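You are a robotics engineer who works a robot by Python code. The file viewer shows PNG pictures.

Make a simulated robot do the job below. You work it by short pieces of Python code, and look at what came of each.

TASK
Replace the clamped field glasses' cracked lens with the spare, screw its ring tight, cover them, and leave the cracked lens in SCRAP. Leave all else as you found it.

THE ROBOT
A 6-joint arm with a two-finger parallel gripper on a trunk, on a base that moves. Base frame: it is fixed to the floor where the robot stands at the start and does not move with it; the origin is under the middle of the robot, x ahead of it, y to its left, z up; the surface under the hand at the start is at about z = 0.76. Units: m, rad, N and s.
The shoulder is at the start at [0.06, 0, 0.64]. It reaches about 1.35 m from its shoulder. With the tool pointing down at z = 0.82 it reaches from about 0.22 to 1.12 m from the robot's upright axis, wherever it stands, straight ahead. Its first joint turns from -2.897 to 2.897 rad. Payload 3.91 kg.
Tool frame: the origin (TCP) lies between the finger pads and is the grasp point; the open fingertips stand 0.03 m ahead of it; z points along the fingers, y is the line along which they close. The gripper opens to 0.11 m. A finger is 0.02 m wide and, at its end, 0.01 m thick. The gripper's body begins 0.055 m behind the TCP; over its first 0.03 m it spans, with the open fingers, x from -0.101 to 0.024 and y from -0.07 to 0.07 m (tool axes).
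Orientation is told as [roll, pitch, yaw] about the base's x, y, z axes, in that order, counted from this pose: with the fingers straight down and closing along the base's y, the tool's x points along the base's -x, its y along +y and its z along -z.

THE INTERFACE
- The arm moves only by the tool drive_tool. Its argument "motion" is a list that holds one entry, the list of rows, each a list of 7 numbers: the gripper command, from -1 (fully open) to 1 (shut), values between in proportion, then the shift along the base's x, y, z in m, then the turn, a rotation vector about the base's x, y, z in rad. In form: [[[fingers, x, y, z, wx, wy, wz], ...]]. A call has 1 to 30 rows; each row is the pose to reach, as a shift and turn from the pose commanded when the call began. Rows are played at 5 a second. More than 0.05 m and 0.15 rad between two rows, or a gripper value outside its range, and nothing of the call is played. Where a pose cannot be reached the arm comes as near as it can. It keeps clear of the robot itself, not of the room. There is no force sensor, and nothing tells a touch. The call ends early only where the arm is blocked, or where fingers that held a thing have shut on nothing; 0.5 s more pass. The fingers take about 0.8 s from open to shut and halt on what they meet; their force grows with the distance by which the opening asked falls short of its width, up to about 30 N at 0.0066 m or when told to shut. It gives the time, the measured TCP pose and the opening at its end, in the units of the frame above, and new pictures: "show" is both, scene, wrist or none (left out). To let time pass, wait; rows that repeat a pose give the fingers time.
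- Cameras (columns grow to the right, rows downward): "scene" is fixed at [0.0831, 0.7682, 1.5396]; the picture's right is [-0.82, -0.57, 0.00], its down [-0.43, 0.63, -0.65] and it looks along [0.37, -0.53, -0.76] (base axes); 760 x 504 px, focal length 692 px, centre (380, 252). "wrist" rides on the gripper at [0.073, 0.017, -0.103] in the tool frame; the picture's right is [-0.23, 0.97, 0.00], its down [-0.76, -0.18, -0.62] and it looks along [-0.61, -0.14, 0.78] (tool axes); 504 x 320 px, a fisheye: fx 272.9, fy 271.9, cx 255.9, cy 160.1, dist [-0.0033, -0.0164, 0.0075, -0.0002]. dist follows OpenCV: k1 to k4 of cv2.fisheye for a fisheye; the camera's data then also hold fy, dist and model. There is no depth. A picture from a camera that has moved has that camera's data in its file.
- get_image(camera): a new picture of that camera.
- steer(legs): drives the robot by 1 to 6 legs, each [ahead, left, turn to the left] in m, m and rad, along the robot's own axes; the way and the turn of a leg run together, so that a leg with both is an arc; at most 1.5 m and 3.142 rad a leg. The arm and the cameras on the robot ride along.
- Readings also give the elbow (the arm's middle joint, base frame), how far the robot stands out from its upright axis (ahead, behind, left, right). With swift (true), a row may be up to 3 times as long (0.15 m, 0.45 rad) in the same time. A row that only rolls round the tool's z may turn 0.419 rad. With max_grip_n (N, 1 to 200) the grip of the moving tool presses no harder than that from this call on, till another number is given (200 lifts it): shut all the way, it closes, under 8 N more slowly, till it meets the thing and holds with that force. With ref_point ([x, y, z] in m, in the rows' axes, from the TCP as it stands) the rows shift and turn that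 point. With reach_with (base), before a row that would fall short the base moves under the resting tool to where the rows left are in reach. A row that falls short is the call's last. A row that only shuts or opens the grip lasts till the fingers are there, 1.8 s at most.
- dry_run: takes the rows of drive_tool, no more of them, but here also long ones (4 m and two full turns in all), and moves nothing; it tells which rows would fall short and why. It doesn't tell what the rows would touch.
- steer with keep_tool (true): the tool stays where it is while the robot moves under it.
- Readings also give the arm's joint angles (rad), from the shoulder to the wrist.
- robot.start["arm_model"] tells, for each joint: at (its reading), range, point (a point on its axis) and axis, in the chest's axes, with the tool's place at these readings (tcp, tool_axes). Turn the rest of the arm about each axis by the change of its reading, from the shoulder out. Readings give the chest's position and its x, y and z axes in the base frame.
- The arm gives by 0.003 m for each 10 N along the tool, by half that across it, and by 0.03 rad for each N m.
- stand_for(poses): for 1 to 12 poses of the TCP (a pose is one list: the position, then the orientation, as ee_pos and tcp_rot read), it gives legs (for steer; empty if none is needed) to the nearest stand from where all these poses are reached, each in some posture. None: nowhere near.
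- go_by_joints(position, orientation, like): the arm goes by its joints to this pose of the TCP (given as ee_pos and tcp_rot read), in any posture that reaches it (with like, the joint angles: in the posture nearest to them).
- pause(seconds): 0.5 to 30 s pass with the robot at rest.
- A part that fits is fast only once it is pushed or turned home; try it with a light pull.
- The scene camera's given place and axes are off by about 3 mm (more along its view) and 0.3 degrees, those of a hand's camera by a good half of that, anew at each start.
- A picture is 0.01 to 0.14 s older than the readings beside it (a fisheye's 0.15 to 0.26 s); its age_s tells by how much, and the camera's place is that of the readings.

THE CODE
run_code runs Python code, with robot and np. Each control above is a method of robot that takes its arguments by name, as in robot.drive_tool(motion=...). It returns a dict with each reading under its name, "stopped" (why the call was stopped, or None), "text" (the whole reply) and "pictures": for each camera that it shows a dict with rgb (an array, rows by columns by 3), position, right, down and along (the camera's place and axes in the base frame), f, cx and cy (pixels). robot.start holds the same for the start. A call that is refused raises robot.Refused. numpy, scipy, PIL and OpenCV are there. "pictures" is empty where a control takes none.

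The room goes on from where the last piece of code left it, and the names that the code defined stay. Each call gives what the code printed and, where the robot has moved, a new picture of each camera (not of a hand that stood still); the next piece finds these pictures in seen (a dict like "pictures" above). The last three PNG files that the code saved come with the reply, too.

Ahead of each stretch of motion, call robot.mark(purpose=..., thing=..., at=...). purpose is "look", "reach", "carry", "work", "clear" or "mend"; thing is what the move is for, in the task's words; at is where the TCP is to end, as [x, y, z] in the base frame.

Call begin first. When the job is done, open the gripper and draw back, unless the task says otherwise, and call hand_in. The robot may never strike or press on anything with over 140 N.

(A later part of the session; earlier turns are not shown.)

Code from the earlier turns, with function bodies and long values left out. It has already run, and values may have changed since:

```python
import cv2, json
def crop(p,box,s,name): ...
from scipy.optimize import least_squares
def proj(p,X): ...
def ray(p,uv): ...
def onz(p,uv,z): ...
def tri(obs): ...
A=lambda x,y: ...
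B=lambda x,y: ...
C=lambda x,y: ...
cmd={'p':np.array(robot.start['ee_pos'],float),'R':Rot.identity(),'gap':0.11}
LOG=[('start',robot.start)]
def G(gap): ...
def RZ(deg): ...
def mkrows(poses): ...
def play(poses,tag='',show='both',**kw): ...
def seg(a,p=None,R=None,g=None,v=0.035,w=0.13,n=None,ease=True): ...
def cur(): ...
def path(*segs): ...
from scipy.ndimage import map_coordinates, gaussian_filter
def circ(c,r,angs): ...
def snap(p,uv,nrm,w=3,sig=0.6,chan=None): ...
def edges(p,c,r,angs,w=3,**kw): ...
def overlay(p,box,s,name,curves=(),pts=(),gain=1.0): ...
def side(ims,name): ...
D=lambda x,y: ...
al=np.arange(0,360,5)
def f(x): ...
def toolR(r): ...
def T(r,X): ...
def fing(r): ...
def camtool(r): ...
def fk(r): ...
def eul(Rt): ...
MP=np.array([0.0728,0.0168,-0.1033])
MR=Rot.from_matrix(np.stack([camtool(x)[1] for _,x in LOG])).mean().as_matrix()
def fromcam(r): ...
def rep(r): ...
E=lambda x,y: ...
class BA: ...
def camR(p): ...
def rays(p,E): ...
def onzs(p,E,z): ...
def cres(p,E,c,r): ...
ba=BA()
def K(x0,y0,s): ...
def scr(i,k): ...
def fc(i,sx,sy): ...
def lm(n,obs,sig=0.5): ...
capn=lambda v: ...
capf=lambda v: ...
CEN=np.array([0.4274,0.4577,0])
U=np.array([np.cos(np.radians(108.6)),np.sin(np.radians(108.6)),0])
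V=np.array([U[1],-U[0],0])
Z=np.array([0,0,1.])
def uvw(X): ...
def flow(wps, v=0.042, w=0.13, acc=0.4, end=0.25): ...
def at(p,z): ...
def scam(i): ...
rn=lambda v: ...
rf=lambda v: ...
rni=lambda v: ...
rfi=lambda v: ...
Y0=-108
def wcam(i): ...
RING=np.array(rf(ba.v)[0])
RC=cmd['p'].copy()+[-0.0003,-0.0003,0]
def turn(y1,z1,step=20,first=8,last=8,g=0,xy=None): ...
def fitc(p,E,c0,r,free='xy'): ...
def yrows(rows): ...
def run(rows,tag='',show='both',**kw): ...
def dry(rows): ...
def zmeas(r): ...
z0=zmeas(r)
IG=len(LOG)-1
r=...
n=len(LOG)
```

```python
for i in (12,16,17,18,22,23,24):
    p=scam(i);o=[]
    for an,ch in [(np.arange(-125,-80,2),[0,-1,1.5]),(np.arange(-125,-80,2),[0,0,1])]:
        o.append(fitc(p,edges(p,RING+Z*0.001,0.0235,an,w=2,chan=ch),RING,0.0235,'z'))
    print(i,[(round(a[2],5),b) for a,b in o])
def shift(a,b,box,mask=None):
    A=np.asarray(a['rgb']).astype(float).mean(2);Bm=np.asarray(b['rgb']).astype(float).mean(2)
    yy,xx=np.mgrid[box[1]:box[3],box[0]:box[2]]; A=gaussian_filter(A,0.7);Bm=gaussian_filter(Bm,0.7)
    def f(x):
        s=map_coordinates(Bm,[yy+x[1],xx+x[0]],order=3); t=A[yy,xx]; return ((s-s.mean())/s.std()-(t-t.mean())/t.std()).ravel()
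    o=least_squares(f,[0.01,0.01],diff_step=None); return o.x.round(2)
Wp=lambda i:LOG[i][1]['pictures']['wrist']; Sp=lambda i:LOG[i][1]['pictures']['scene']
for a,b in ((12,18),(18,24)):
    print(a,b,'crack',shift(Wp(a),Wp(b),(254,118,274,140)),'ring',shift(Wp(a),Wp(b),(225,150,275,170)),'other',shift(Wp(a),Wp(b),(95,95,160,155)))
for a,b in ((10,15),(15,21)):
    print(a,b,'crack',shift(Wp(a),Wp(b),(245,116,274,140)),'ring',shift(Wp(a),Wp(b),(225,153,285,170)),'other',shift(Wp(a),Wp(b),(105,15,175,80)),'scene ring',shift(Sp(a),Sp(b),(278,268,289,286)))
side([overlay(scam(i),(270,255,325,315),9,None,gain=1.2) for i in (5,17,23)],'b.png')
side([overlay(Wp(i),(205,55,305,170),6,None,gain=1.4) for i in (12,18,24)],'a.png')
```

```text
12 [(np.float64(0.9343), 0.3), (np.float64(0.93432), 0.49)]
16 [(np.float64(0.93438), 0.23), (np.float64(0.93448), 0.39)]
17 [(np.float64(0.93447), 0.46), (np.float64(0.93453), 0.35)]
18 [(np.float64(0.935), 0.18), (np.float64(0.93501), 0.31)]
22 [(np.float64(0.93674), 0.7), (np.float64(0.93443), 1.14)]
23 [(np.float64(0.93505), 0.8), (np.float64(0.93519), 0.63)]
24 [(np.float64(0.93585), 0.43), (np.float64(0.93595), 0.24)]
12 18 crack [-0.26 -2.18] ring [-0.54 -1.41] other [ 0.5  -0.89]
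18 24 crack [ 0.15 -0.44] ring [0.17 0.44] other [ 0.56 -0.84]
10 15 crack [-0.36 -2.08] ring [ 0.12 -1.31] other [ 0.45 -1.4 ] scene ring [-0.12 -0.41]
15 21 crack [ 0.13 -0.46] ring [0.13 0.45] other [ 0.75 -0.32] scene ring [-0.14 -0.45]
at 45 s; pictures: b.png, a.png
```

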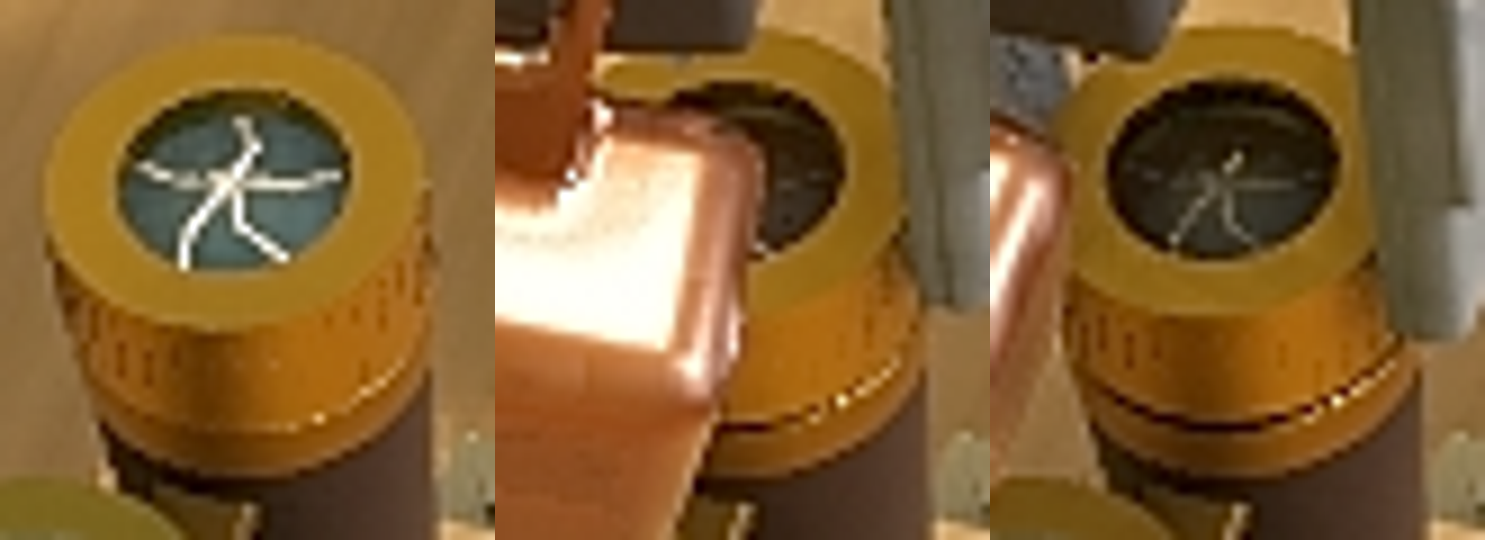

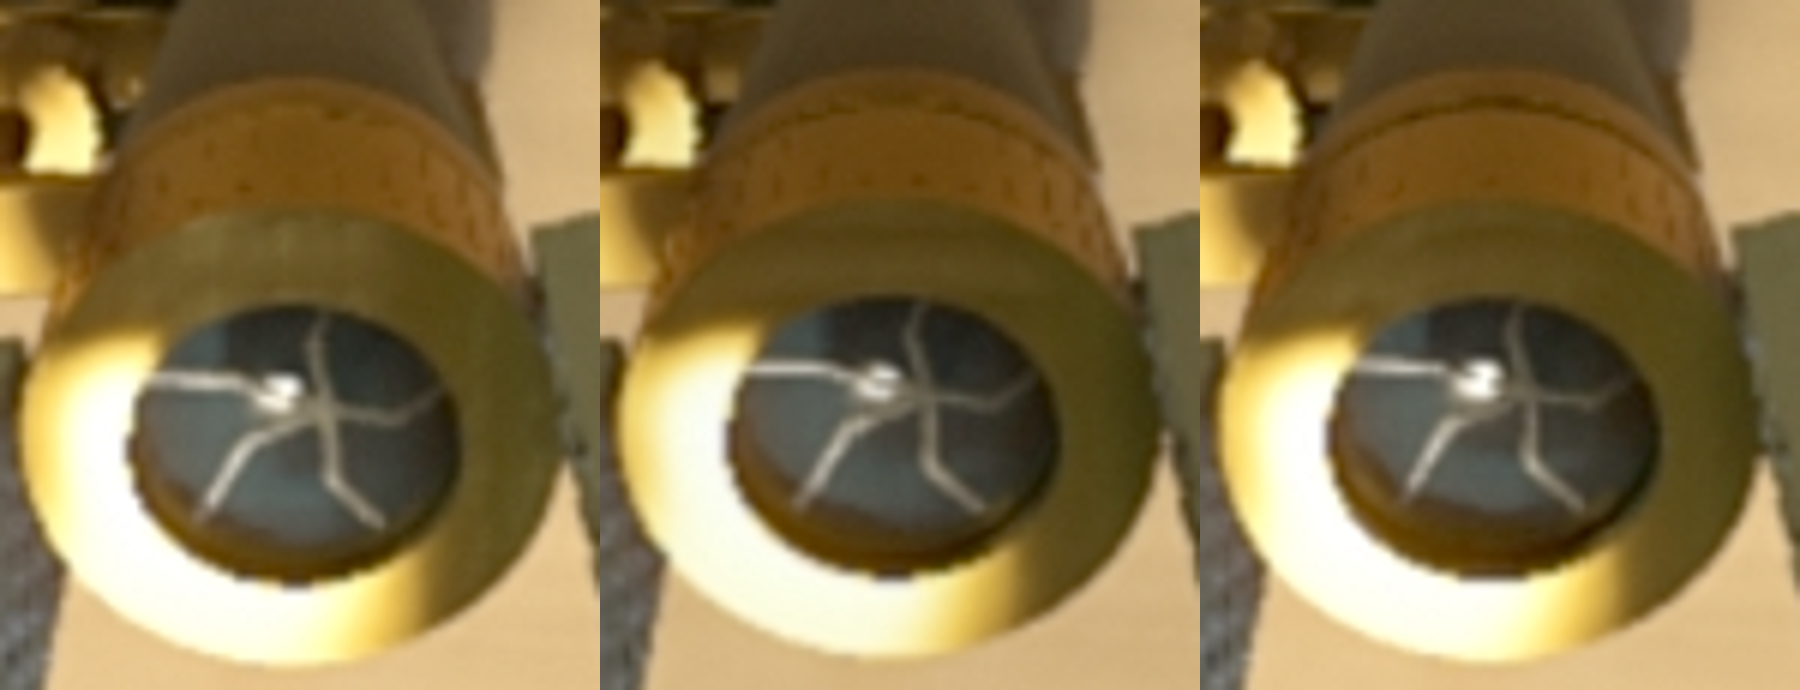

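```python
def unscrew_stroke(zc,stops=(15,115,217)):
    global r,z0,IG
    robot.mark(purpose='work',thing="cracked lens's ring",at=list(at(RING,zc+0.007)))
    r=run([(at(RC,zc),217,0.058)],'ease open')
    r=run(turn(Y0,zc,step=23,first=10,last=10,g=0.058),'wind back')
    r=run([(at(RC,zc),Y0,0)],'grip ring'); z0=zmeas(r); print(z0); IG=len(LOG)-1
    for k,y in enumerate(stops):
        r=run(turn(y,zc+0.005+0.0003*k,step=23.5),'unscrew');print(zmeas(r))
        if zmeas(r)>z0+0.0028 or r['stopped']: break
    n=len(LOG)
    side([overlay(Wp(i),(190,40,320,180),4,None,gain=1.2) for i in (IG,n-2,n-1)],'a.png')
    side([overlay(scam(i),(265,245,335,325),7,None,gain=1.2) for i in (IG,n-2,n-1)],'b.png')
unscrew_stroke(0.9494)
```

```text
25 ease open n 1 t 45.4 cmd [0.4396 0.4251 0.9494] 217 err mm [-1.6 -1.9  3.1] yaw err -0.18 gap 0.0578 j7 -2.943 
 read [0.438  0.4232 0.9525] [   0.06   -0.06 -143.18] | fk [0.4365 0.4224 0.9539] [   0.11   -0.01 -143.05] | cam [0.4399 0.4247 0.9526] [  -0.06   -0.07 -143.14]
26 wind back n 16 t 49.3 cmd [0.4396 0.4251 0.9494] -108.0 err mm [-0.2 -2.6  3.1] yaw err -0.17 gap 0.0578 j7 2.73 
 read [0.4394 0.4225 0.9525] [  -0.17   -0.06 -108.17] | fk [0.436  0.4206 0.9534] [   0.07    0.19 -108.23] | cam [0.4397 0.4223 0.9505] [  -0.09    0.04 -108.12]
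27 grip ring n 1 t 50.2 cmd [0.4396 0.4251 0.9494] -108 err mm [ 0.3 -2.7  3.3] yaw err -0.23 gap 0.0461 j7 2.73 
 read [0.4399 0.4224 0.9527] [   0.06   -0.06 -108.23] | fk [0.4368 0.4207 0.9535] [   0.13    0.05 -108.21] | cam [0.4402 0.4227 0.952 ] [  -0.04   -0.07 -108.18]
0.9522958884385223
28 unscrew n 7 t 52.3 cmd [0.4396 0.4251 0.9544] 15.0 err mm [-1.1 -1.2  2.5] yaw err -0.1 gap 0.0461 j7 0.585 
 read [0.4385 0.4239 0.9569] [-0.11 -0.06 14.9 ] | fk [0.4368 0.4222 0.9588] [-0.09 -0.16 14.82] | cam [0.44   0.4232 0.9585] [-0.26  0.04 14.68]
0.957646402572066
at 52 s; pictures: scene, wrist, a.png, b.png
```

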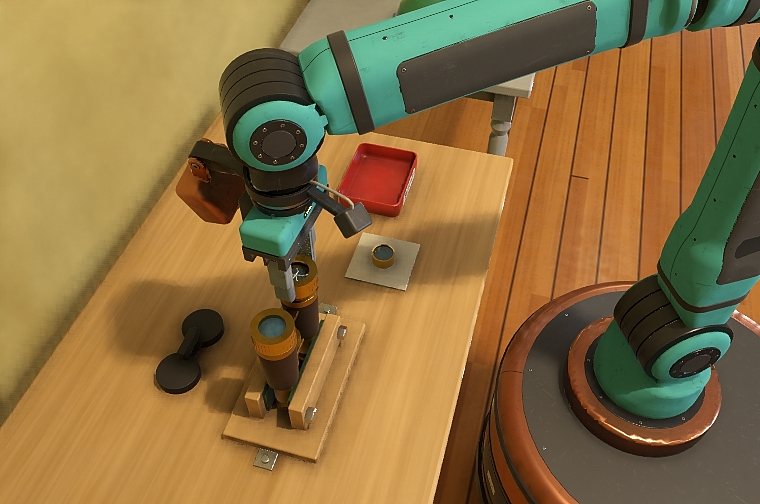

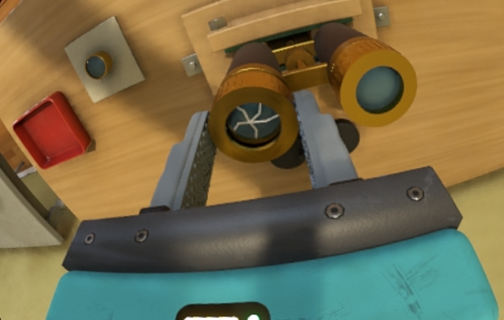

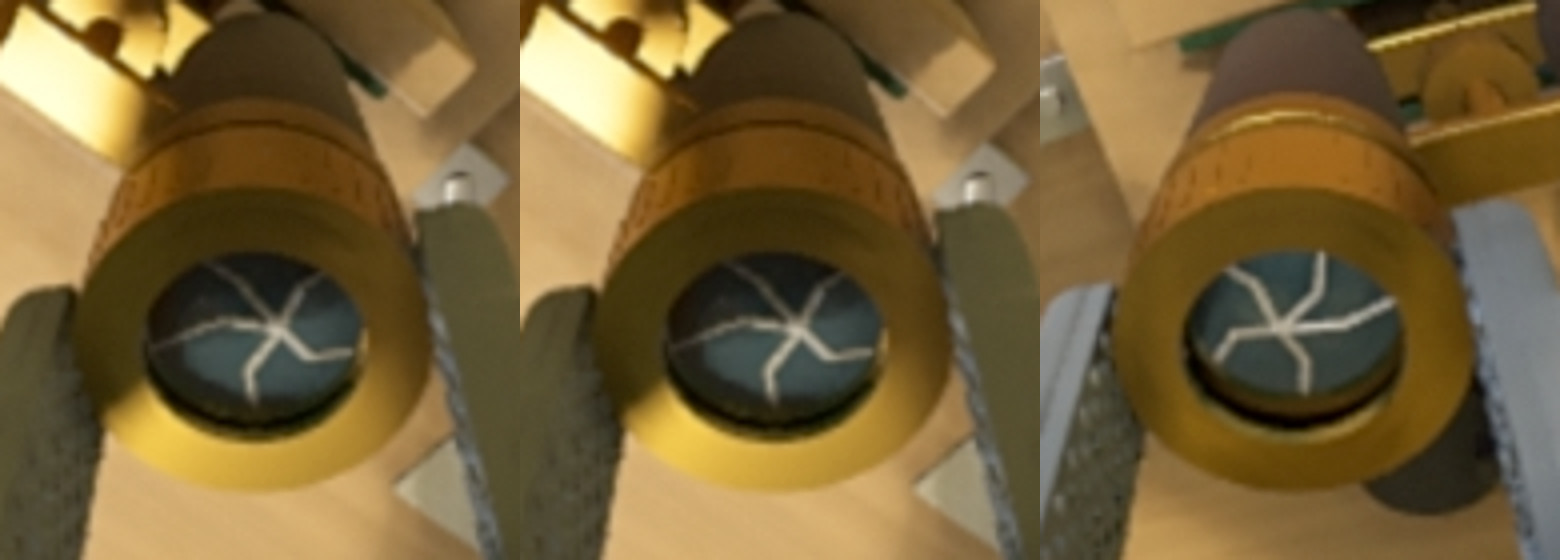

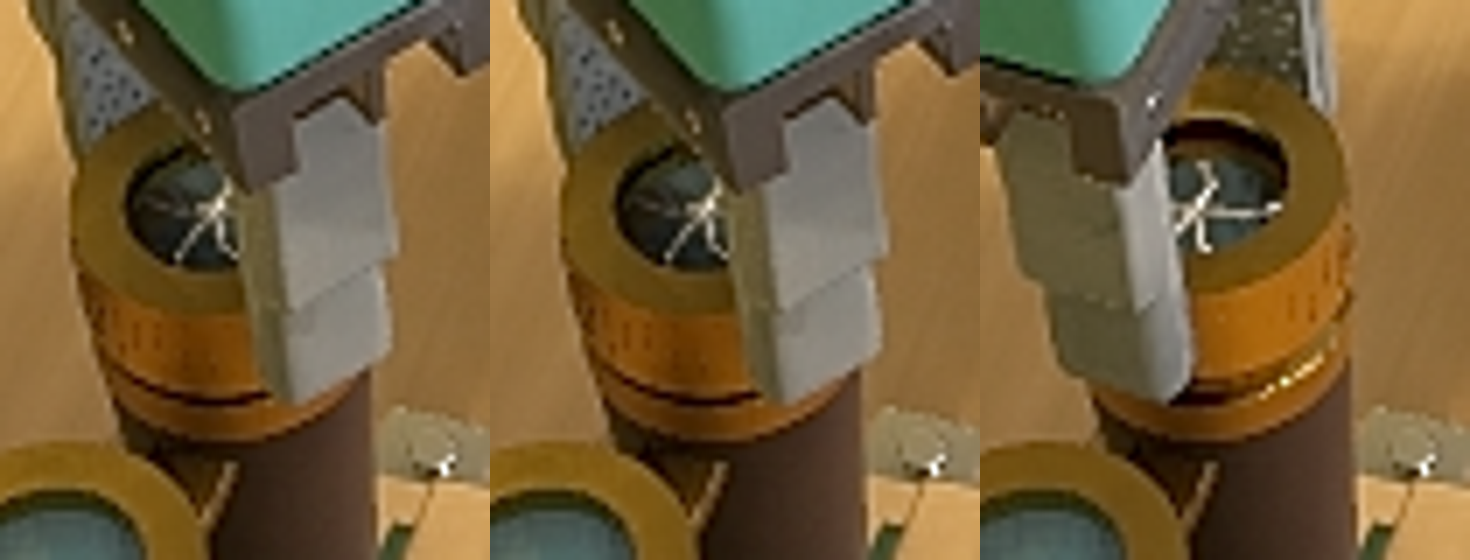

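```python
RP=CEN-0.18*U+0.10*V
robot.mark(purpose='carry',thing="cracked lens's ring",at=list(at(RP,0.7985)))
r=run([(at(RC,z),15,0) for z in (0.961,0.971,0.984,0.995)],'lift ring')
i=len(LOG)-1
side([overlay(Wp(i),(190,20,320,180),5,None,gain=1.2),overlay(scam(i),(255,220,335,325),8,None,gain=1.2)],'a.png')
```

```text
29 lift ring n 4 t 53.6 cmd [0.4396 0.4251 0.995 ] 15 err mm [ 0.2 -2.5  2.5] yaw err -0.1 gap 0.0461 j7 0.583 
 read [0.4398 0.4226 0.9975] [-0.17 -0.06 14.9 ] | fk [0.4359 0.4211 1.0005] [-0.06 -0.21 14.92] | cam [0.4398 0.4238 0.9991] [-0.24  0.01 14.88]
at 54 s; pictures: scene, wrist, a.png
```

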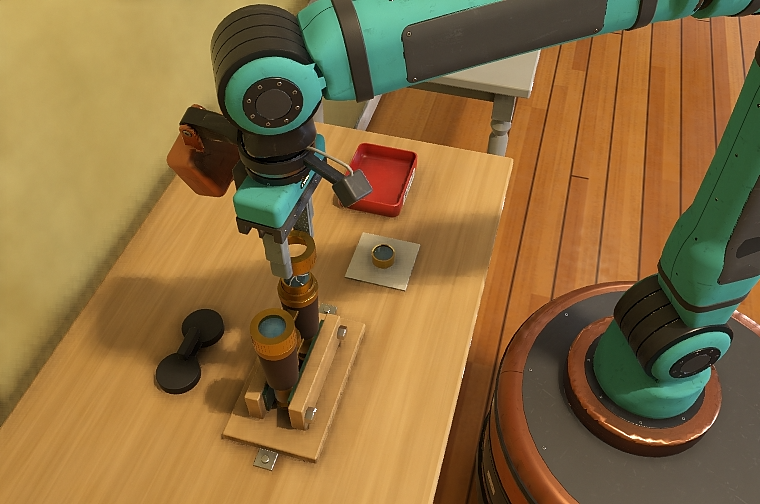

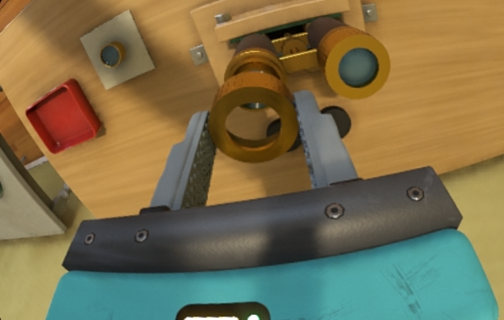

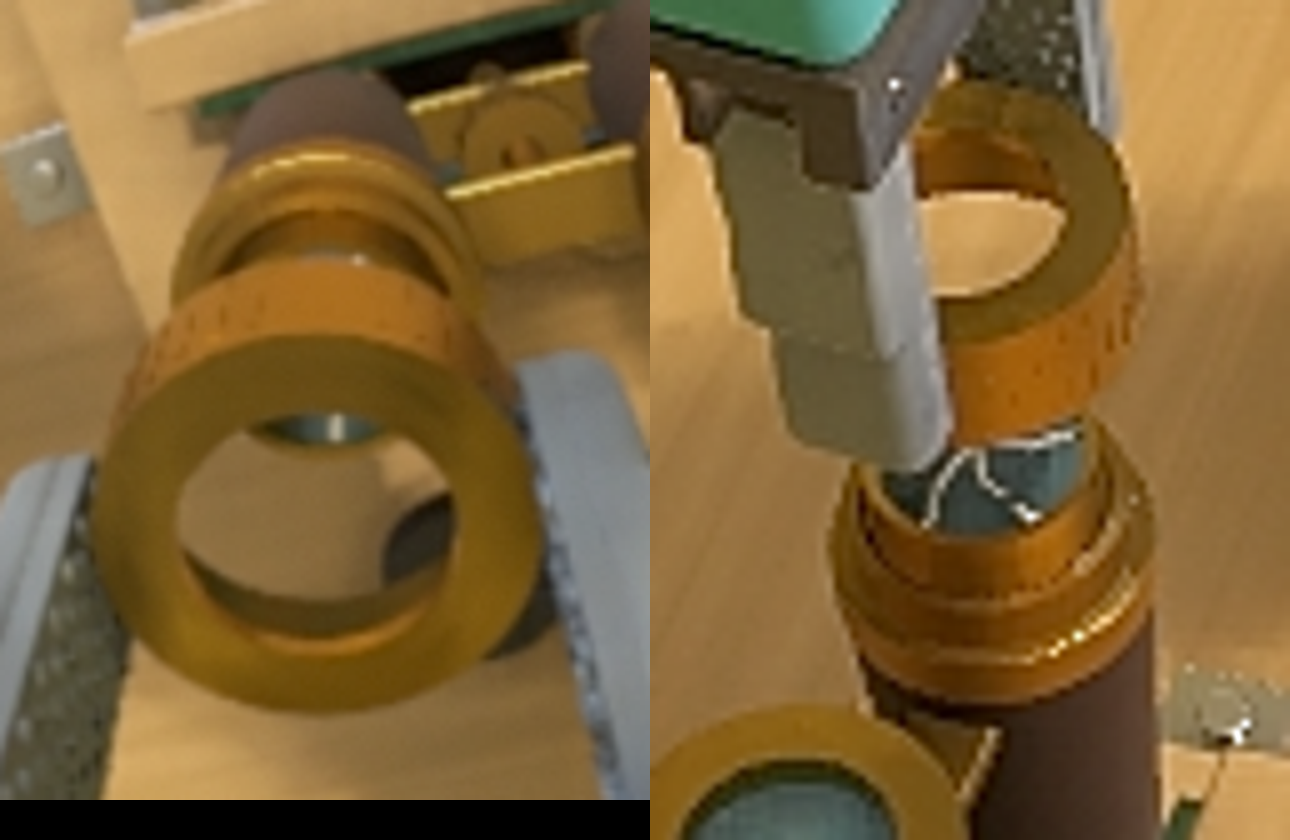

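```python
RPC=RP+[0.0007,0.0015,0]; YL=18.6
dirn=(RPC-at(RC,0)); 
rows=flow([(at(RC+0.45*dirn,0.985),16,0),(at(RC+0.92*dirn,0.90),18,0),(at(RPC,0.835),YL,0),(at(RPC,0.799),YL,0)])+[(at(RPC,0.7945),YL,0)]
r=run(rows,'ring down');print(zmeas(r))
i=len(LOG)-1
side([overlay(Wp(i),(190,20,320,180),5,None,gain=1.2),overlay(scam(i),(235,220,335,325),8,None,gain=1.2)],'a.png')
```

```text
30 ring down n 11 t 56.1 cmd [0.5803 0.3205 0.7945] 18.6 err mm [ 0.7 -0.6  2.2] yaw err 0.08 gap 0.0461 j7 0.23 
 read [0.581  0.3199 0.7967] [-0.17 -0.11 18.68] | fk [0.5791 0.3187 0.7985] [-0.17 -0.2  18.64] | cam [0.5804 0.3182 0.7991] [-0.36 -0.05 18.65]
0.7976561477688823
at 56 s; pictures: scene, wrist, a.png
```

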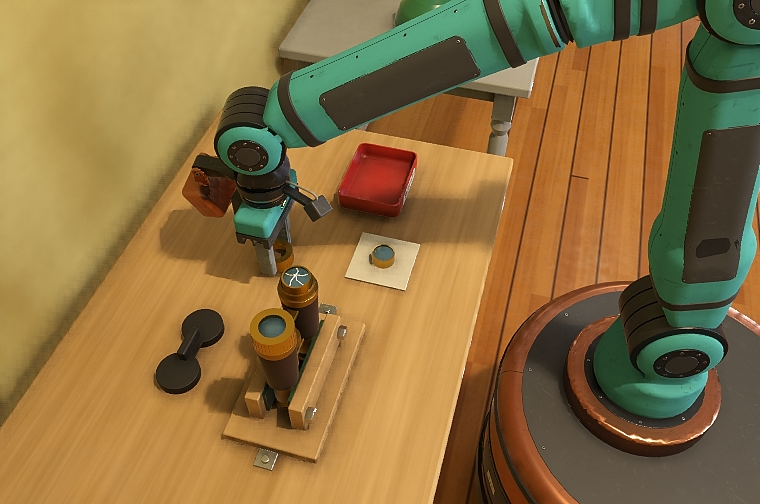

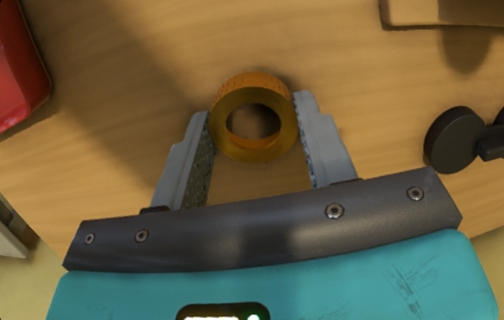

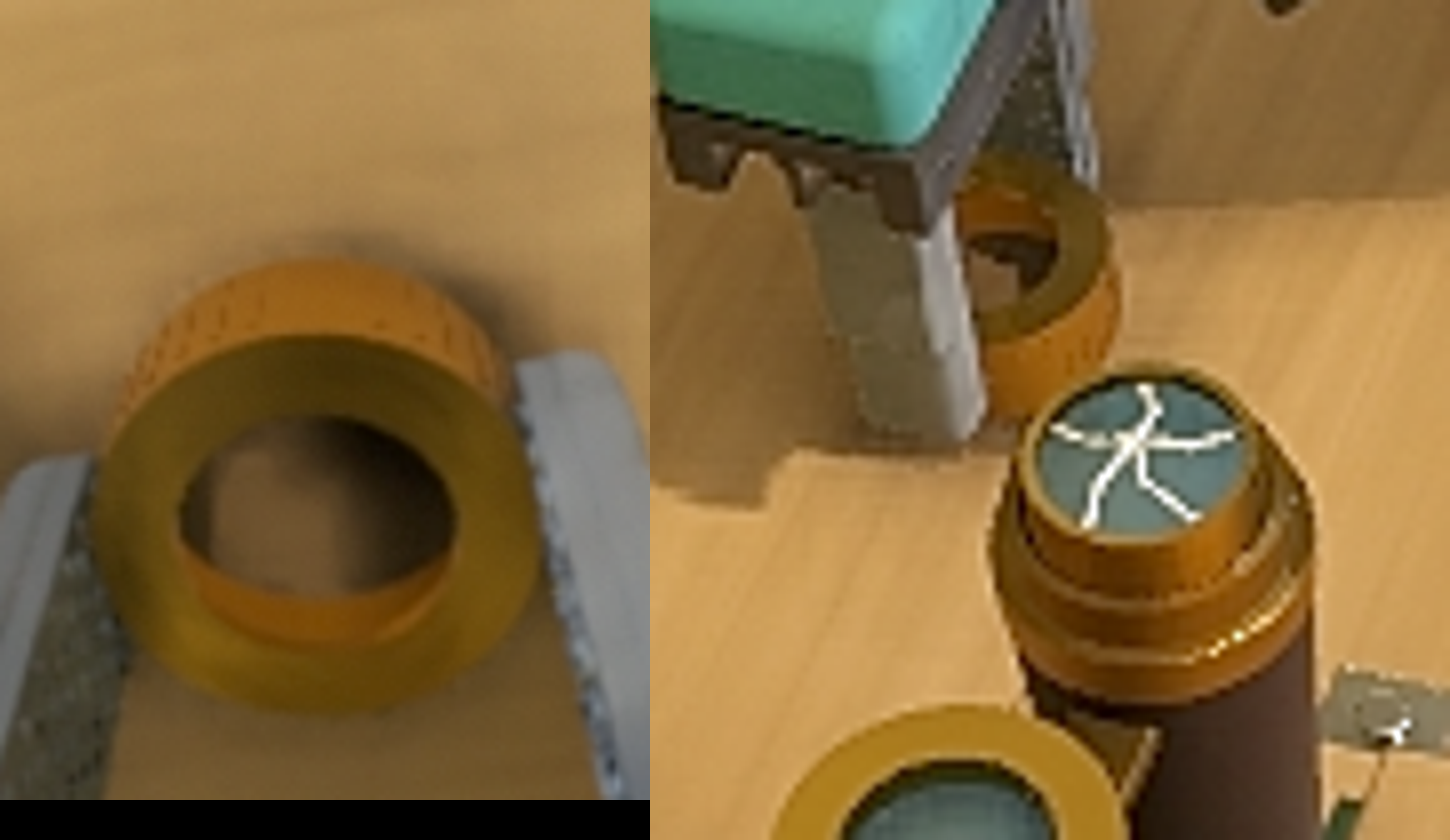

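```python
RING_PARK=cmd['p'].copy()
robot.mark(purpose='clear',thing="cracked lens's ring",at=list(at(RP,0.84)))
r=run([(RING_PARK,YL,0.06)],'ring released');print(zmeas(r), shift(Wp(30),Wp(31),(228,80,280,165)))
p=scam(30)
E1=edges(p,at(RING,0.930),0.0145,np.arange(0,360,6),w=2.5,chan=[1,0,-1.2]);x,_=fitc(p,E1,at(RING,0.93),0.0145,'zr');print(x,_);print(fitc(p,E1,x[:3],x[3],'xyr'))
cv=[circ(at(RING,z),rr,al) for z,rr in((0.9305,0.016),(0.920,0.016),(0.920,0.0195),(0.913,0.0225))]
side([overlay(p,(270,255,325,315),14,None,gain=1.4),overlay(p,(270,255,325,315),14,None,cv,gain=1.4)],'a.png')
p=wcam(29)
side([overlay(p,(215,35,295,115),10,None,gain=1.4),overlay(p,(215,35,295,115),10,None,cv,gain=1.4)],'b.png')
L=ba.v['lt'];cv2_=[circ(L,0.016,al),circ(at(L,0.764),0.016,al)]
side([overlay(scam(30),(362,235,405,278),14,None,cv2_),overlay(wcam(16),(68,28,112,72),14,None,cv2_),overlay(wcam(12),(376,86,420,130),14,None,cv2_)],'c.png')
```

```text
31 ring released n 1 t 56.7 cmd [0.5803 0.3205 0.7945] 18.6 err mm [ 0.6 -0.3  1.7] yaw err 0.08 gap 0.06 j7 0.23 
 read [0.5809 0.3202 0.7962] [-0.29  0.   18.68] | fk [0.579  0.3187 0.7985] [-0.18 -0.21 18.64] | cam [0.5804 0.3184 0.7985] [-0.39  0.   18.65]
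0.7973205192171507 [-0.52  0.04]
[0.4389 0.4236 0.9301 0.0143] 0.29
(array([0.4388, 0.4235, 0.9301, 0.0143]), 0.29)
cost 110.5 997
cost 112.8 1015
cost 112.8 1015
at 57 s; pictures: scene, wrist, a.png, b.png, c.png
```

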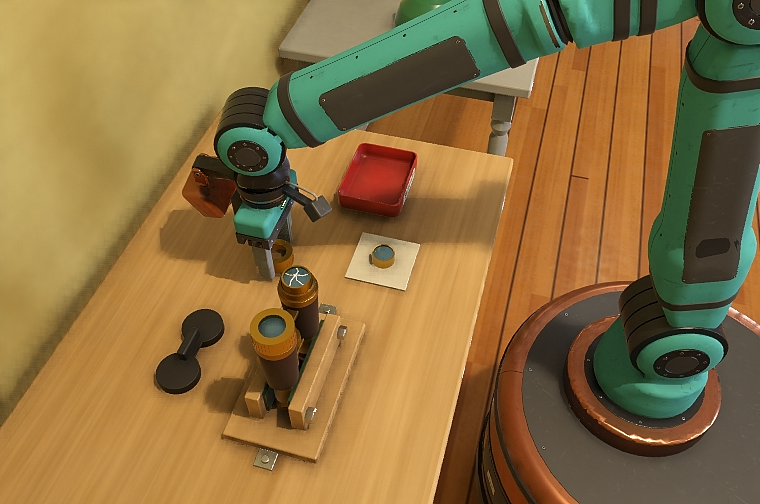

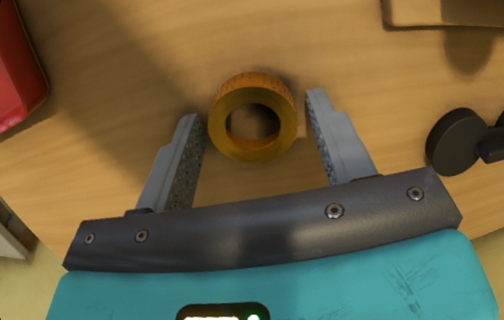

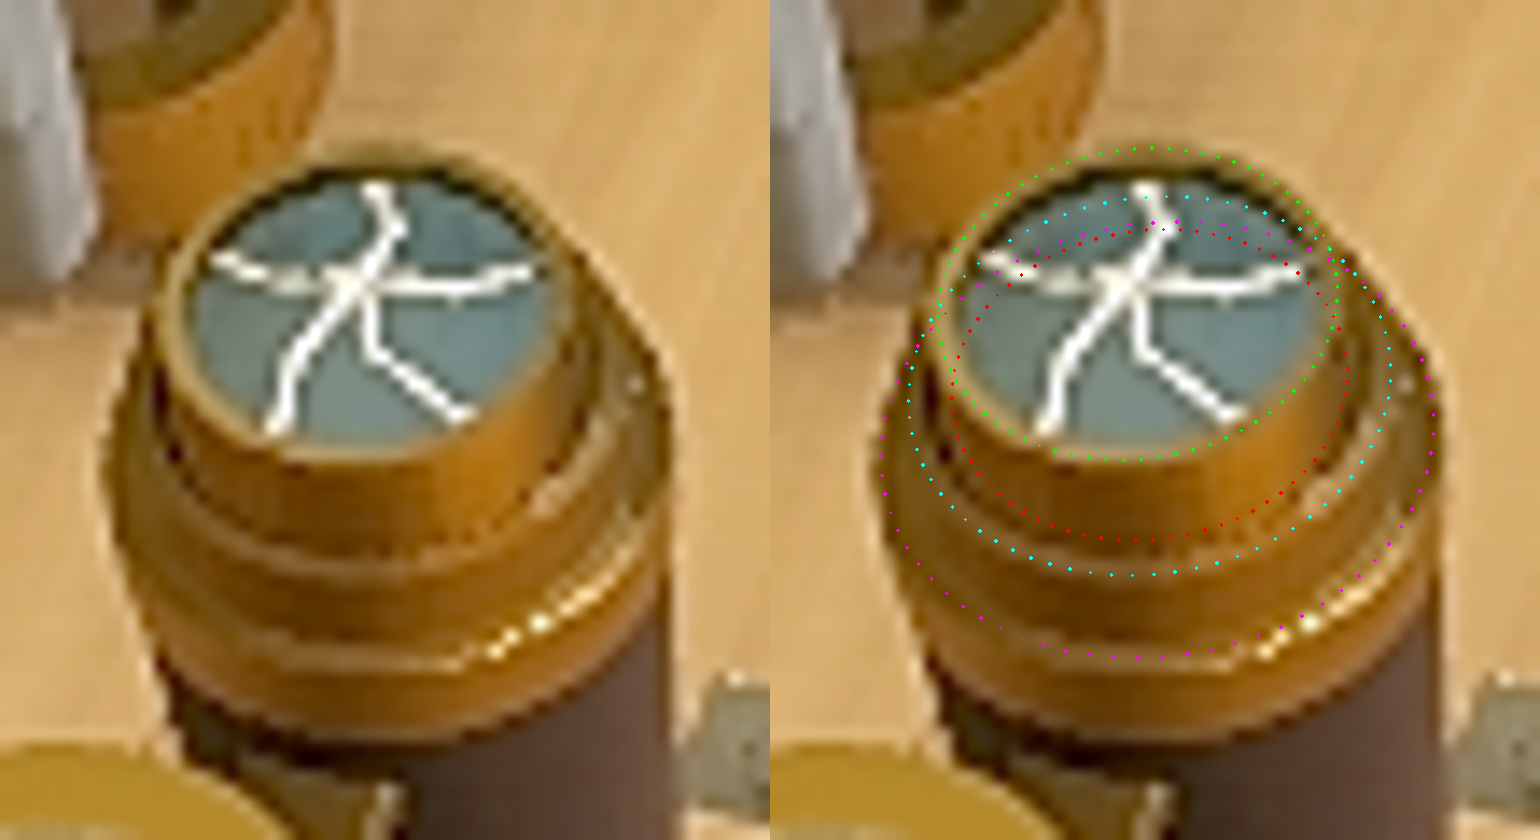

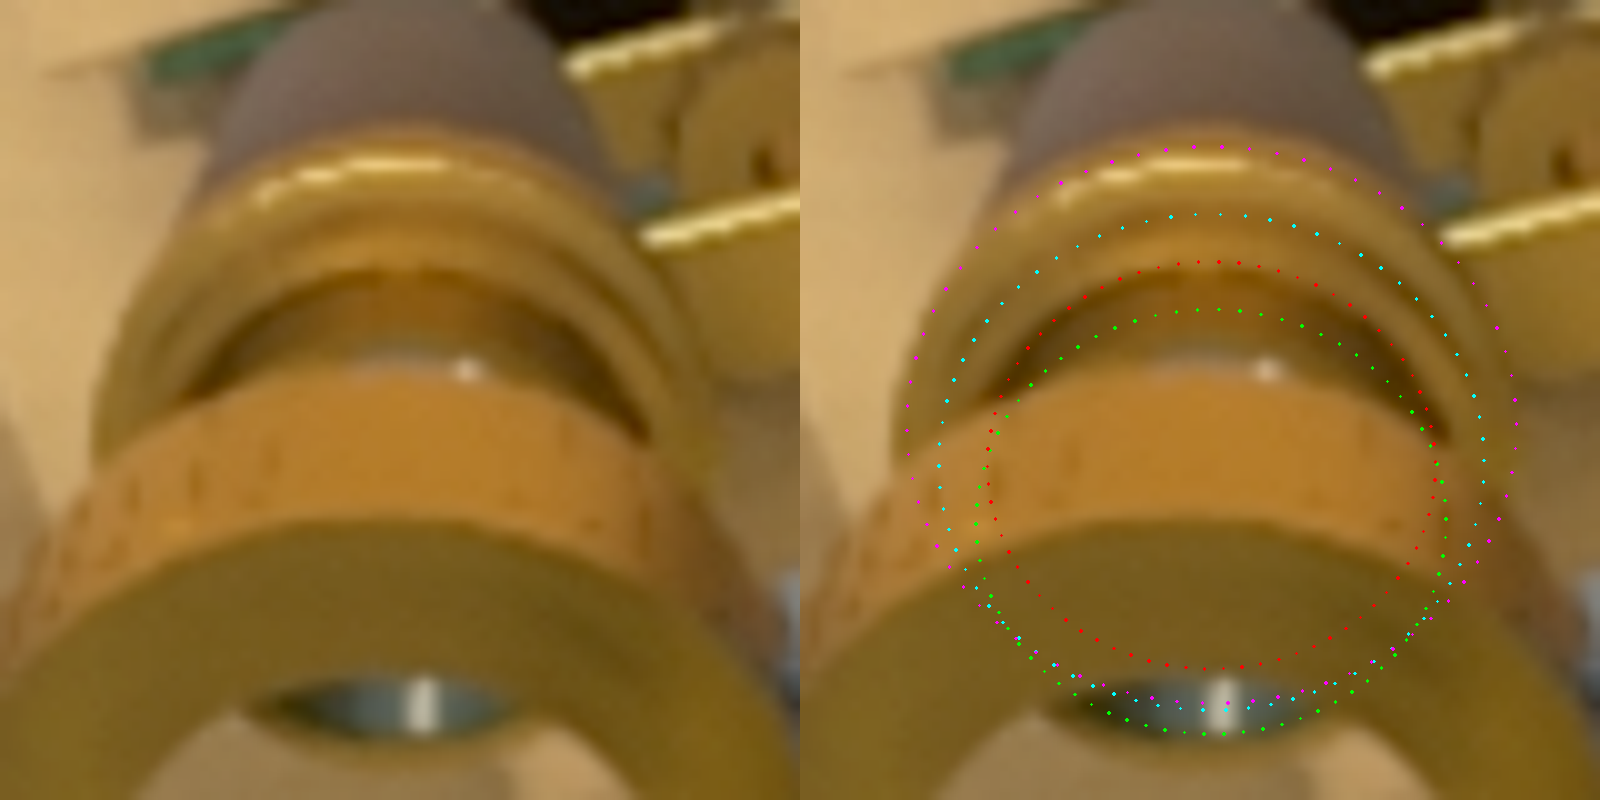

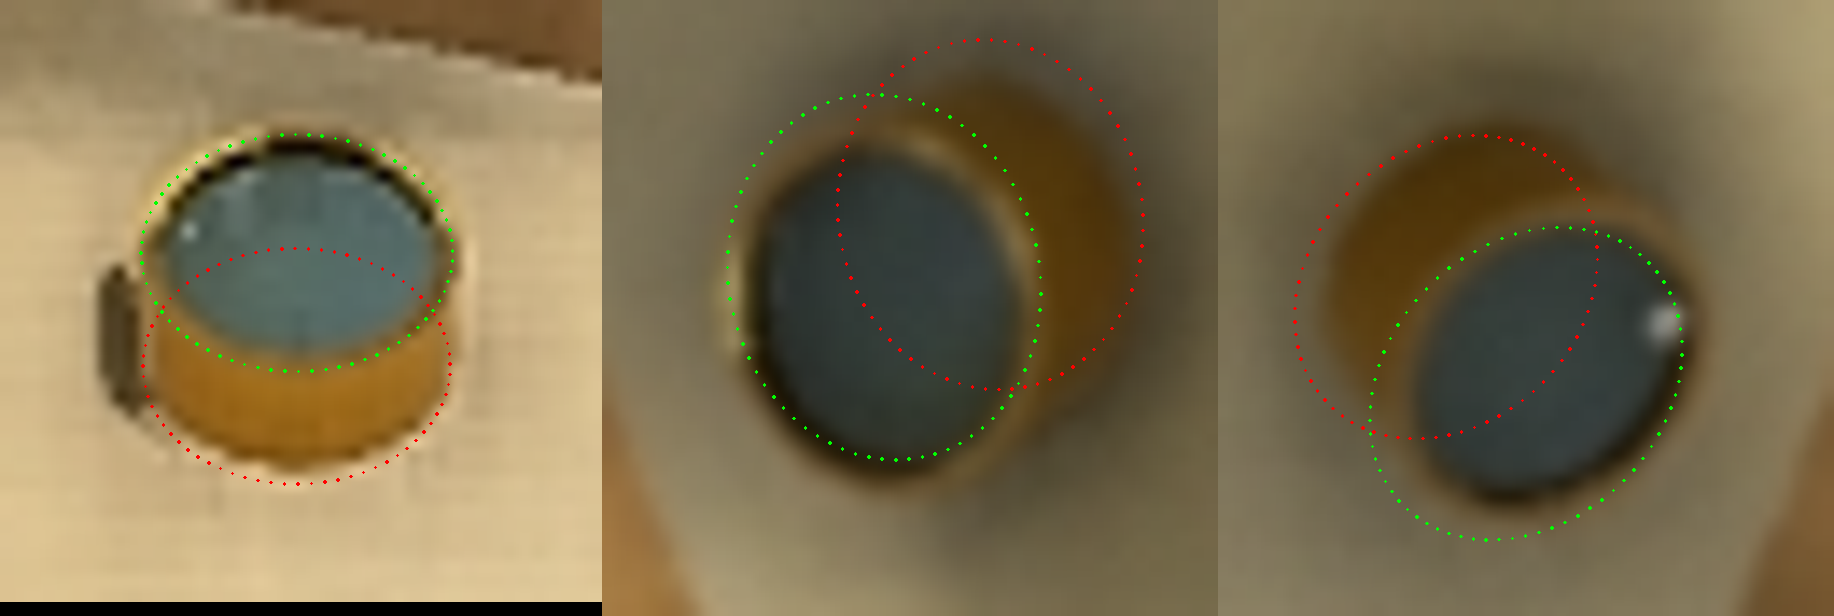

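```python
robot.mark(purpose='reach',thing='cracked lens',at=list(at(RING,0.952)))
rows=flow([(at(RPC,0.84),YL,0.06),(at(RC+0.9*dirn,0.92),YL,0.055),(at(RC+0.4*dirn,0.988),YL,0.05),(at(RC,0.978),YL,0.048)])
r=run(rows,'above cracked lens'); i=len(LOG)-1
ba.add('lens',[0.4389,0.4236,0.9302,0.0143]); lci=lambda v:(v['lens'][:3],v['lens'][3])
ba.ci(30,'s',lci,E1,tag='lens')
for j in (16,28,29,i):
    p=wcam(j); ba.ci(j,'w',rni,edges(p,*rni(ba.v),np.arange(0,360,8),w=4,chan=[1,0,-1.2]),tag='ring')
ba.solve(only=['f16','f28','f29','f%d'%i]); p=ba.cam(i,'w')
E2=edges(p,*lci(ba.v),np.arange(0,360,8),w=3,chan=[1,0,-1.2]); ba.ci(i,'w',lci,E2,tag='lens')
kb=K(330,30,7)
for n,uv in (('c1',kb(308,262)),('c2',kb(176,706)),('c3',kb(558,755)),('c4',kb(712,358)),('lt',kb(488,571))): lm(n,[(12,'w',uv)])
lm('lt',[(16,'w',K(68,28,14)(885-602,312))])
ba.solve(); ba.show('wm','cap','ring','lens','lt','c1','c3'); t,Rt=ba.tool(i); print(t,eul(Rt),'lens in tool',(ba.v['lens'][:3]-t)@Rt)
p=ba.cam(i,'w');cv=[circ(at(ba.v['lens'],z),rr,al) for z,rr in((0.9305,0.016),(0.920,0.0195),(0.913,0.0225))]
side([overlay(p,(205,45,305,140),8,None,gain=1.4),overlay(p,(205,45,305,140),8,None,cv,[E2],gain=1.4)],'b.png')
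```

```text
32 above cracked lens n 10 t 59.2 cmd [0.4396 0.4251 0.978 ] 18.6 err mm [ 0.3 -2.   4.1] yaw err 0.08 gap 0.049 j7 0.517 
 read [0.4399 0.4231 0.9821] [-0.06  0.   18.68] | fk [0.4372 0.423  0.9836] [-0.02 -0.18 18.58] | cam [0.4406 0.4248 0.9831] [-0.22  0.05 18.61]
cost 128.2 1093
cost 134.9 1156
cost 146.1 1201
cost 182.2 1264
cost 162.7 1309
cost 156.6 1366
wm [ 0.0002  0.0013 -0.0011  0.0022 -0.0003 -0.0001] +- [0.3 0.2 0.7 0.9 1.2 1.5]
cap [0.416  0.4916 0.4389 0.4238 0.9361 0.0273] +- [0.2 0.3 0.2 0.2 0.7 0.1]
ring [0.9338 0.0234 0.0145] +- [0.7 0.2 0.1]
lens [0.4383 0.424  0.9312 0.0143] +- [0.4 0.3 1.  0.1]
lt [0.4512 0.2334 0.7809] +- [0.6 1.2 1.5]
c1 [0.4792 0.2893 0.7633] +- [0.6 0.8 1.2]
c3 [0.4228 0.1763 0.7644] +- [0.6 1.1 1.1]
[0.4413 0.4226 0.9819] [-0.1423 -0.0175 18.6155] lens in tool [0.0024 0.0025 0.0507]
at 59 s; pictures: scene, wrist, b.png
```

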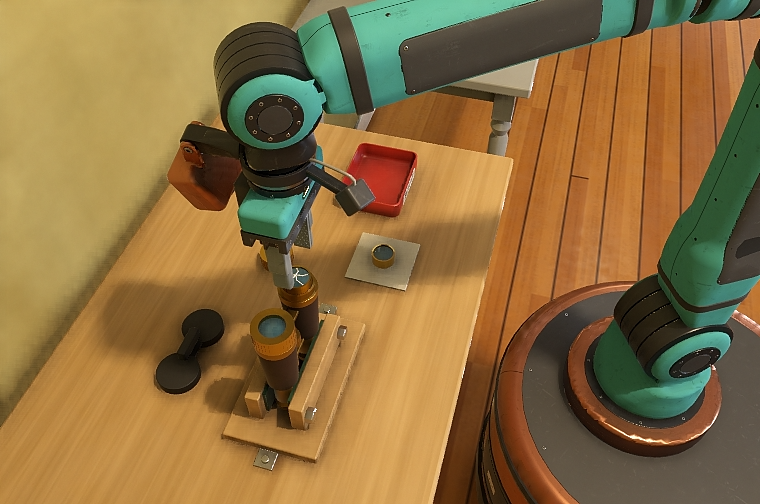

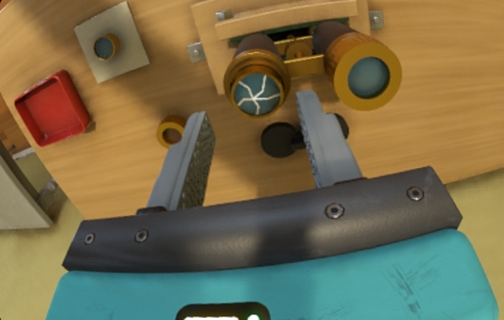

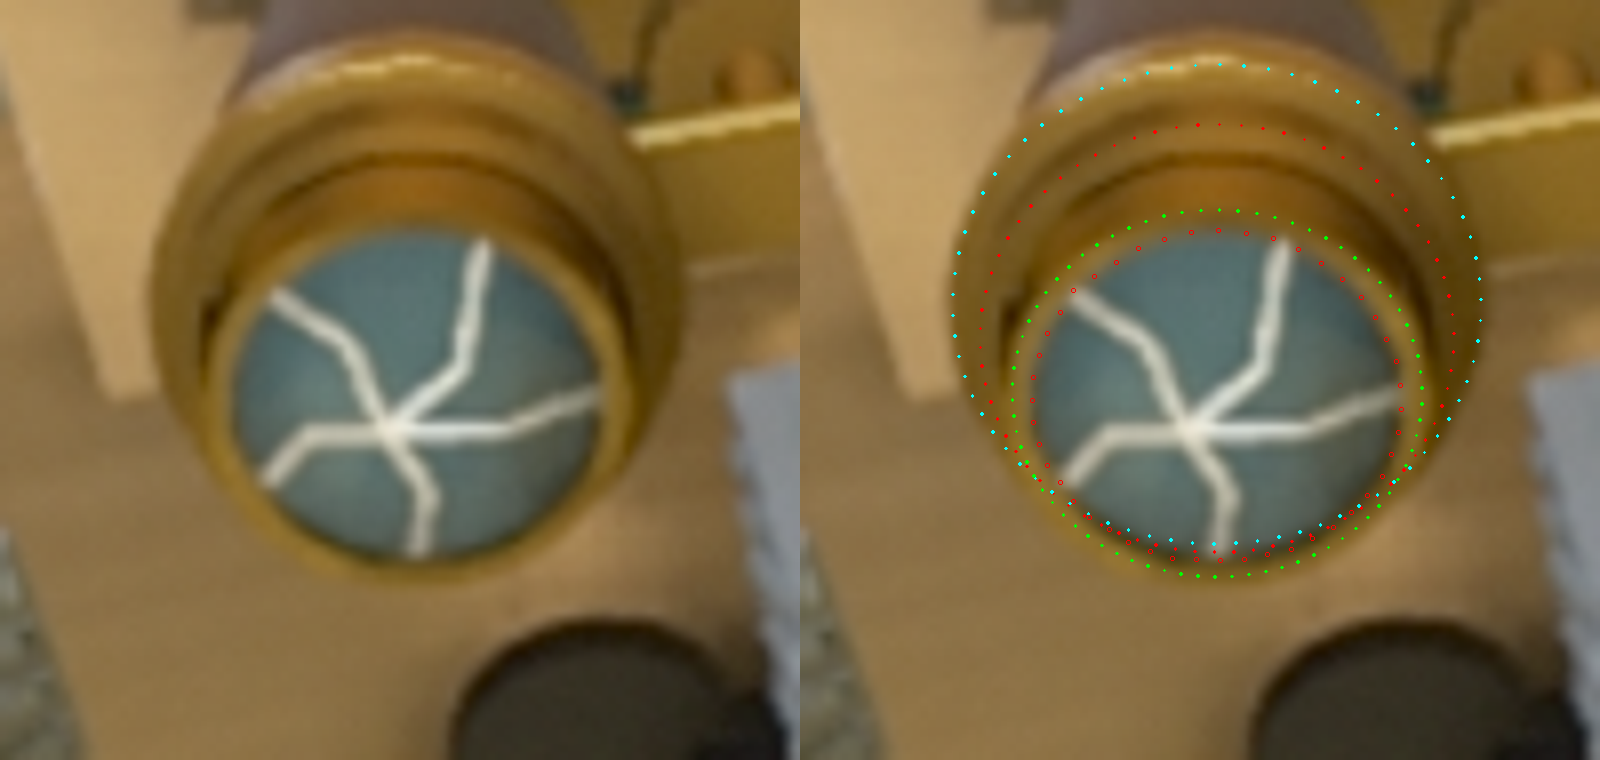

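```python
print(seen['wrist']['position'],Wp(32)['position'],shift(Wp(32),seen['wrist'],(225,60,290,120)))
def still():
    g=robot.get_image(camera='wrist'); s=robot.get_image(camera='scene'); r=LOG[-1][1]
    print('settled by',shift(r['pictures']['wrist'],g['pictures']['wrist'],(150,10,350,70)),(g['pictures']['wrist']['position']-r['pictures']['wrist']['position'])*1000)
    r['pictures']['wrist']=g['pictures']['wrist']; r['pictures']['scene']=s['pictures']['scene']; r['_c']=fromcam(r); return len(LOG)-1
def tcam(i):
    # wrist camera in an upright tool-fixed frame: x along tool x, y along -tool y, z up
    p=dict(Wp(i)); F=np.diag([1.,-1,-1]); Rc=F@cv2.Rodrigues(ba.v['wm'][3:])[0]@MR
    p.update(position=F@(MP+ba.v['wm'][:3]),R=Rc); return p
i=still()
ba.obs=[o for o in ba.obs if o[1] not in (32,29,28)]
p=ba.cam(i,'w')
ba.ci(i,'w',rni,edges(p,*rni(ba.v),np.arange(0,360,8),w=4,chan=[1,0,-1.2]),tag='ring')
E2=edges(p,*lci(ba.v),np.arange(0,360,8),w=4,chan=[1,0,-1.2]); ba.ci(i,'w',lci,E2,tag='lens')
ba.solve(); ba.show('wm','cap','ring','lens','lt'); t,Rt=ba.tool(i); print(t,eul(Rt),'lens in tool',(ba.v['lens'][:3]-t)@Rt)
for j in (10,11,12,15,16,27,28,30):
    p=tcam(j); E=edges(p,[0,0,-0.016],0.0235,np.arange(130,235,4),w=4); print(j,fitc(p,E,[0,0,-0.016],0.0235,'xy'), fitc(p,edges(p,[0,0,-0.016],0.0145,np.arange(0,360,6),w=3),[0,0,-0.016],0.0145,'xyz'))
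```

```text
[0.3662 0.4179 1.0864] [0.3662 0.4179 1.0864] [-0.  0.]
settled by [-0. -0.] [0. 0. 0.]
cost 145.5 1276
wm [-0.      0.0013 -0.0009  0.0023 -0.0003  0.0004] +- [0.3 0.2 0.8 0.9 1.2 1.5]
cap [0.4158 0.4916 0.4387 0.4238 0.9361 0.0273] +- [0.2 0.3 0.2 0.3 0.7 0.1]
ring [0.9337 0.0234 0.0145] +- [0.7 0.2 0.1]
lens [0.4381 0.424  0.9311 0.0143] +- [0.5 0.3 1.  0.1]
lt [0.4508 0.2336 0.7809] +- [0.6 1.2 1.5]
[0.4411 0.4226 0.9818] [-0.1389 -0.015  18.6203] lens in tool [0.0024 0.0024 0.0507]
10 (array([-0.0014,  0.0002, -0.016 ,  0.0235]), 0.14) (array([-0.0004, -0.    , -0.0146,  0.0145]), 0.43)
11 (array([-0.0014,  0.0004, -0.016 ,  0.0235]), 0.23) (array([ 0.0001, -0.0001, -0.014 ,  0.0145]), 0.16)
12 (array([-0.0015,  0.0005, -0.016 ,  0.0235]), 0.18) (array([-0.0006,  0.    , -0.0151,  0.0145]), 0.21)
15 (array([-0.0004,  0.0002, -0.016 ,  0.0235]), 0.15) (array([ 0.0001,  0.0001, -0.0153,  0.0145]), 0.49)
16 (array([-0.0006, -0.0001, -0.016 ,  0.0235]), 0.16) (array([ 0.0003, -0.    , -0.0151,  0.0145]), 0.68)
27 (array([ 0.0003,  0.0001, -0.016 ,  0.0235]), 0.13) (array([ 0.0007,  0.0001, -0.0156,  0.0145]), 0.51)
28 (array([ 0.0003, -0.0001, -0.016 ,  0.0235]), 0.63) (array([-0.0004,  0.0003, -0.0184,  0.0145]), 0.56)
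30 (array([ 0.0002,  0.0001, -0.016 ,  0.0235]), 0.46) (array([-0.0003,  0.0004, -0.0178,  0.0145]), 1.06)
at 59 s; pictures: none, as the robot has not moved
```

```python
tg=cmd['p']+Rt@np.array([0.0015,0.0017,0])
r=run([(at(tg,z),YL,0.046) for z in (0.967,0.956,0.950)],'at cracked lens'); i=len(LOG)-1
p=wcam(i)
ba.ci(i,'w',rni,edges(p,*rni(ba.v),np.arange(0,360,8),w=5,chan=[1,0,-1.2]),tag='ring')
E2=edges(p,*lci(ba.v),np.arange(0,360,8),w=4,chan=[1,0,-1.2]); ba.ci(i,'w',lci,E2,tag='lens')
ba.solve(only=['f%d'%i,'lens']); t,Rt=ba.tool(i); print(t,eul(Rt),'lens in tool',(ba.v['lens'][:3]-t)@Rt)
print(fitc(tcam(i),E2,[0,0,-0.022],0.0143,'xyz'))
p=ba.cam(i,'w');cv=[circ(at(ba.v['lens'],z),rr,al) for z,rr in((0.9311,0.0165),(0.9205,0.0195),(0.9135,0.0225))]
side([overlay(p,(195,55,315,160),7,None,gain=1.4),overlay(p,(195,55,315,160),7,None,cv,[E2],gain=1.4)],'b.png');overlay(scam(i),(255,235,335,325),9,'a.png',gain=1.2)
```

```text
33 at cracked lens n 3 t 60.3 cmd [0.4376 0.4262 0.95  ] 18.6 err mm [-0.9 -0.8  1.9] yaw err -0.04 gap 0.0461 j7 0.524 
 read [0.4367 0.4254 0.9519] [-0.06  0.06 18.56] | fk [0.4347 0.4243 0.9541] [-0.08 -0.08 18.47] | cam [0.438  0.4258 0.9535] [-0.22  0.11 18.58]
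cost 147.5 1294
cost 152.5 1384
[0.4373 0.4259 0.953 ] [-0.1423  0.0724 18.5312] lens in tool [-0.0002 -0.0021  0.0221]
(array([-0.0007,  0.0022, -0.023 ,  0.0143]), 0.24)
at 60 s; pictures: scene, wrist, b.png, a.png
```

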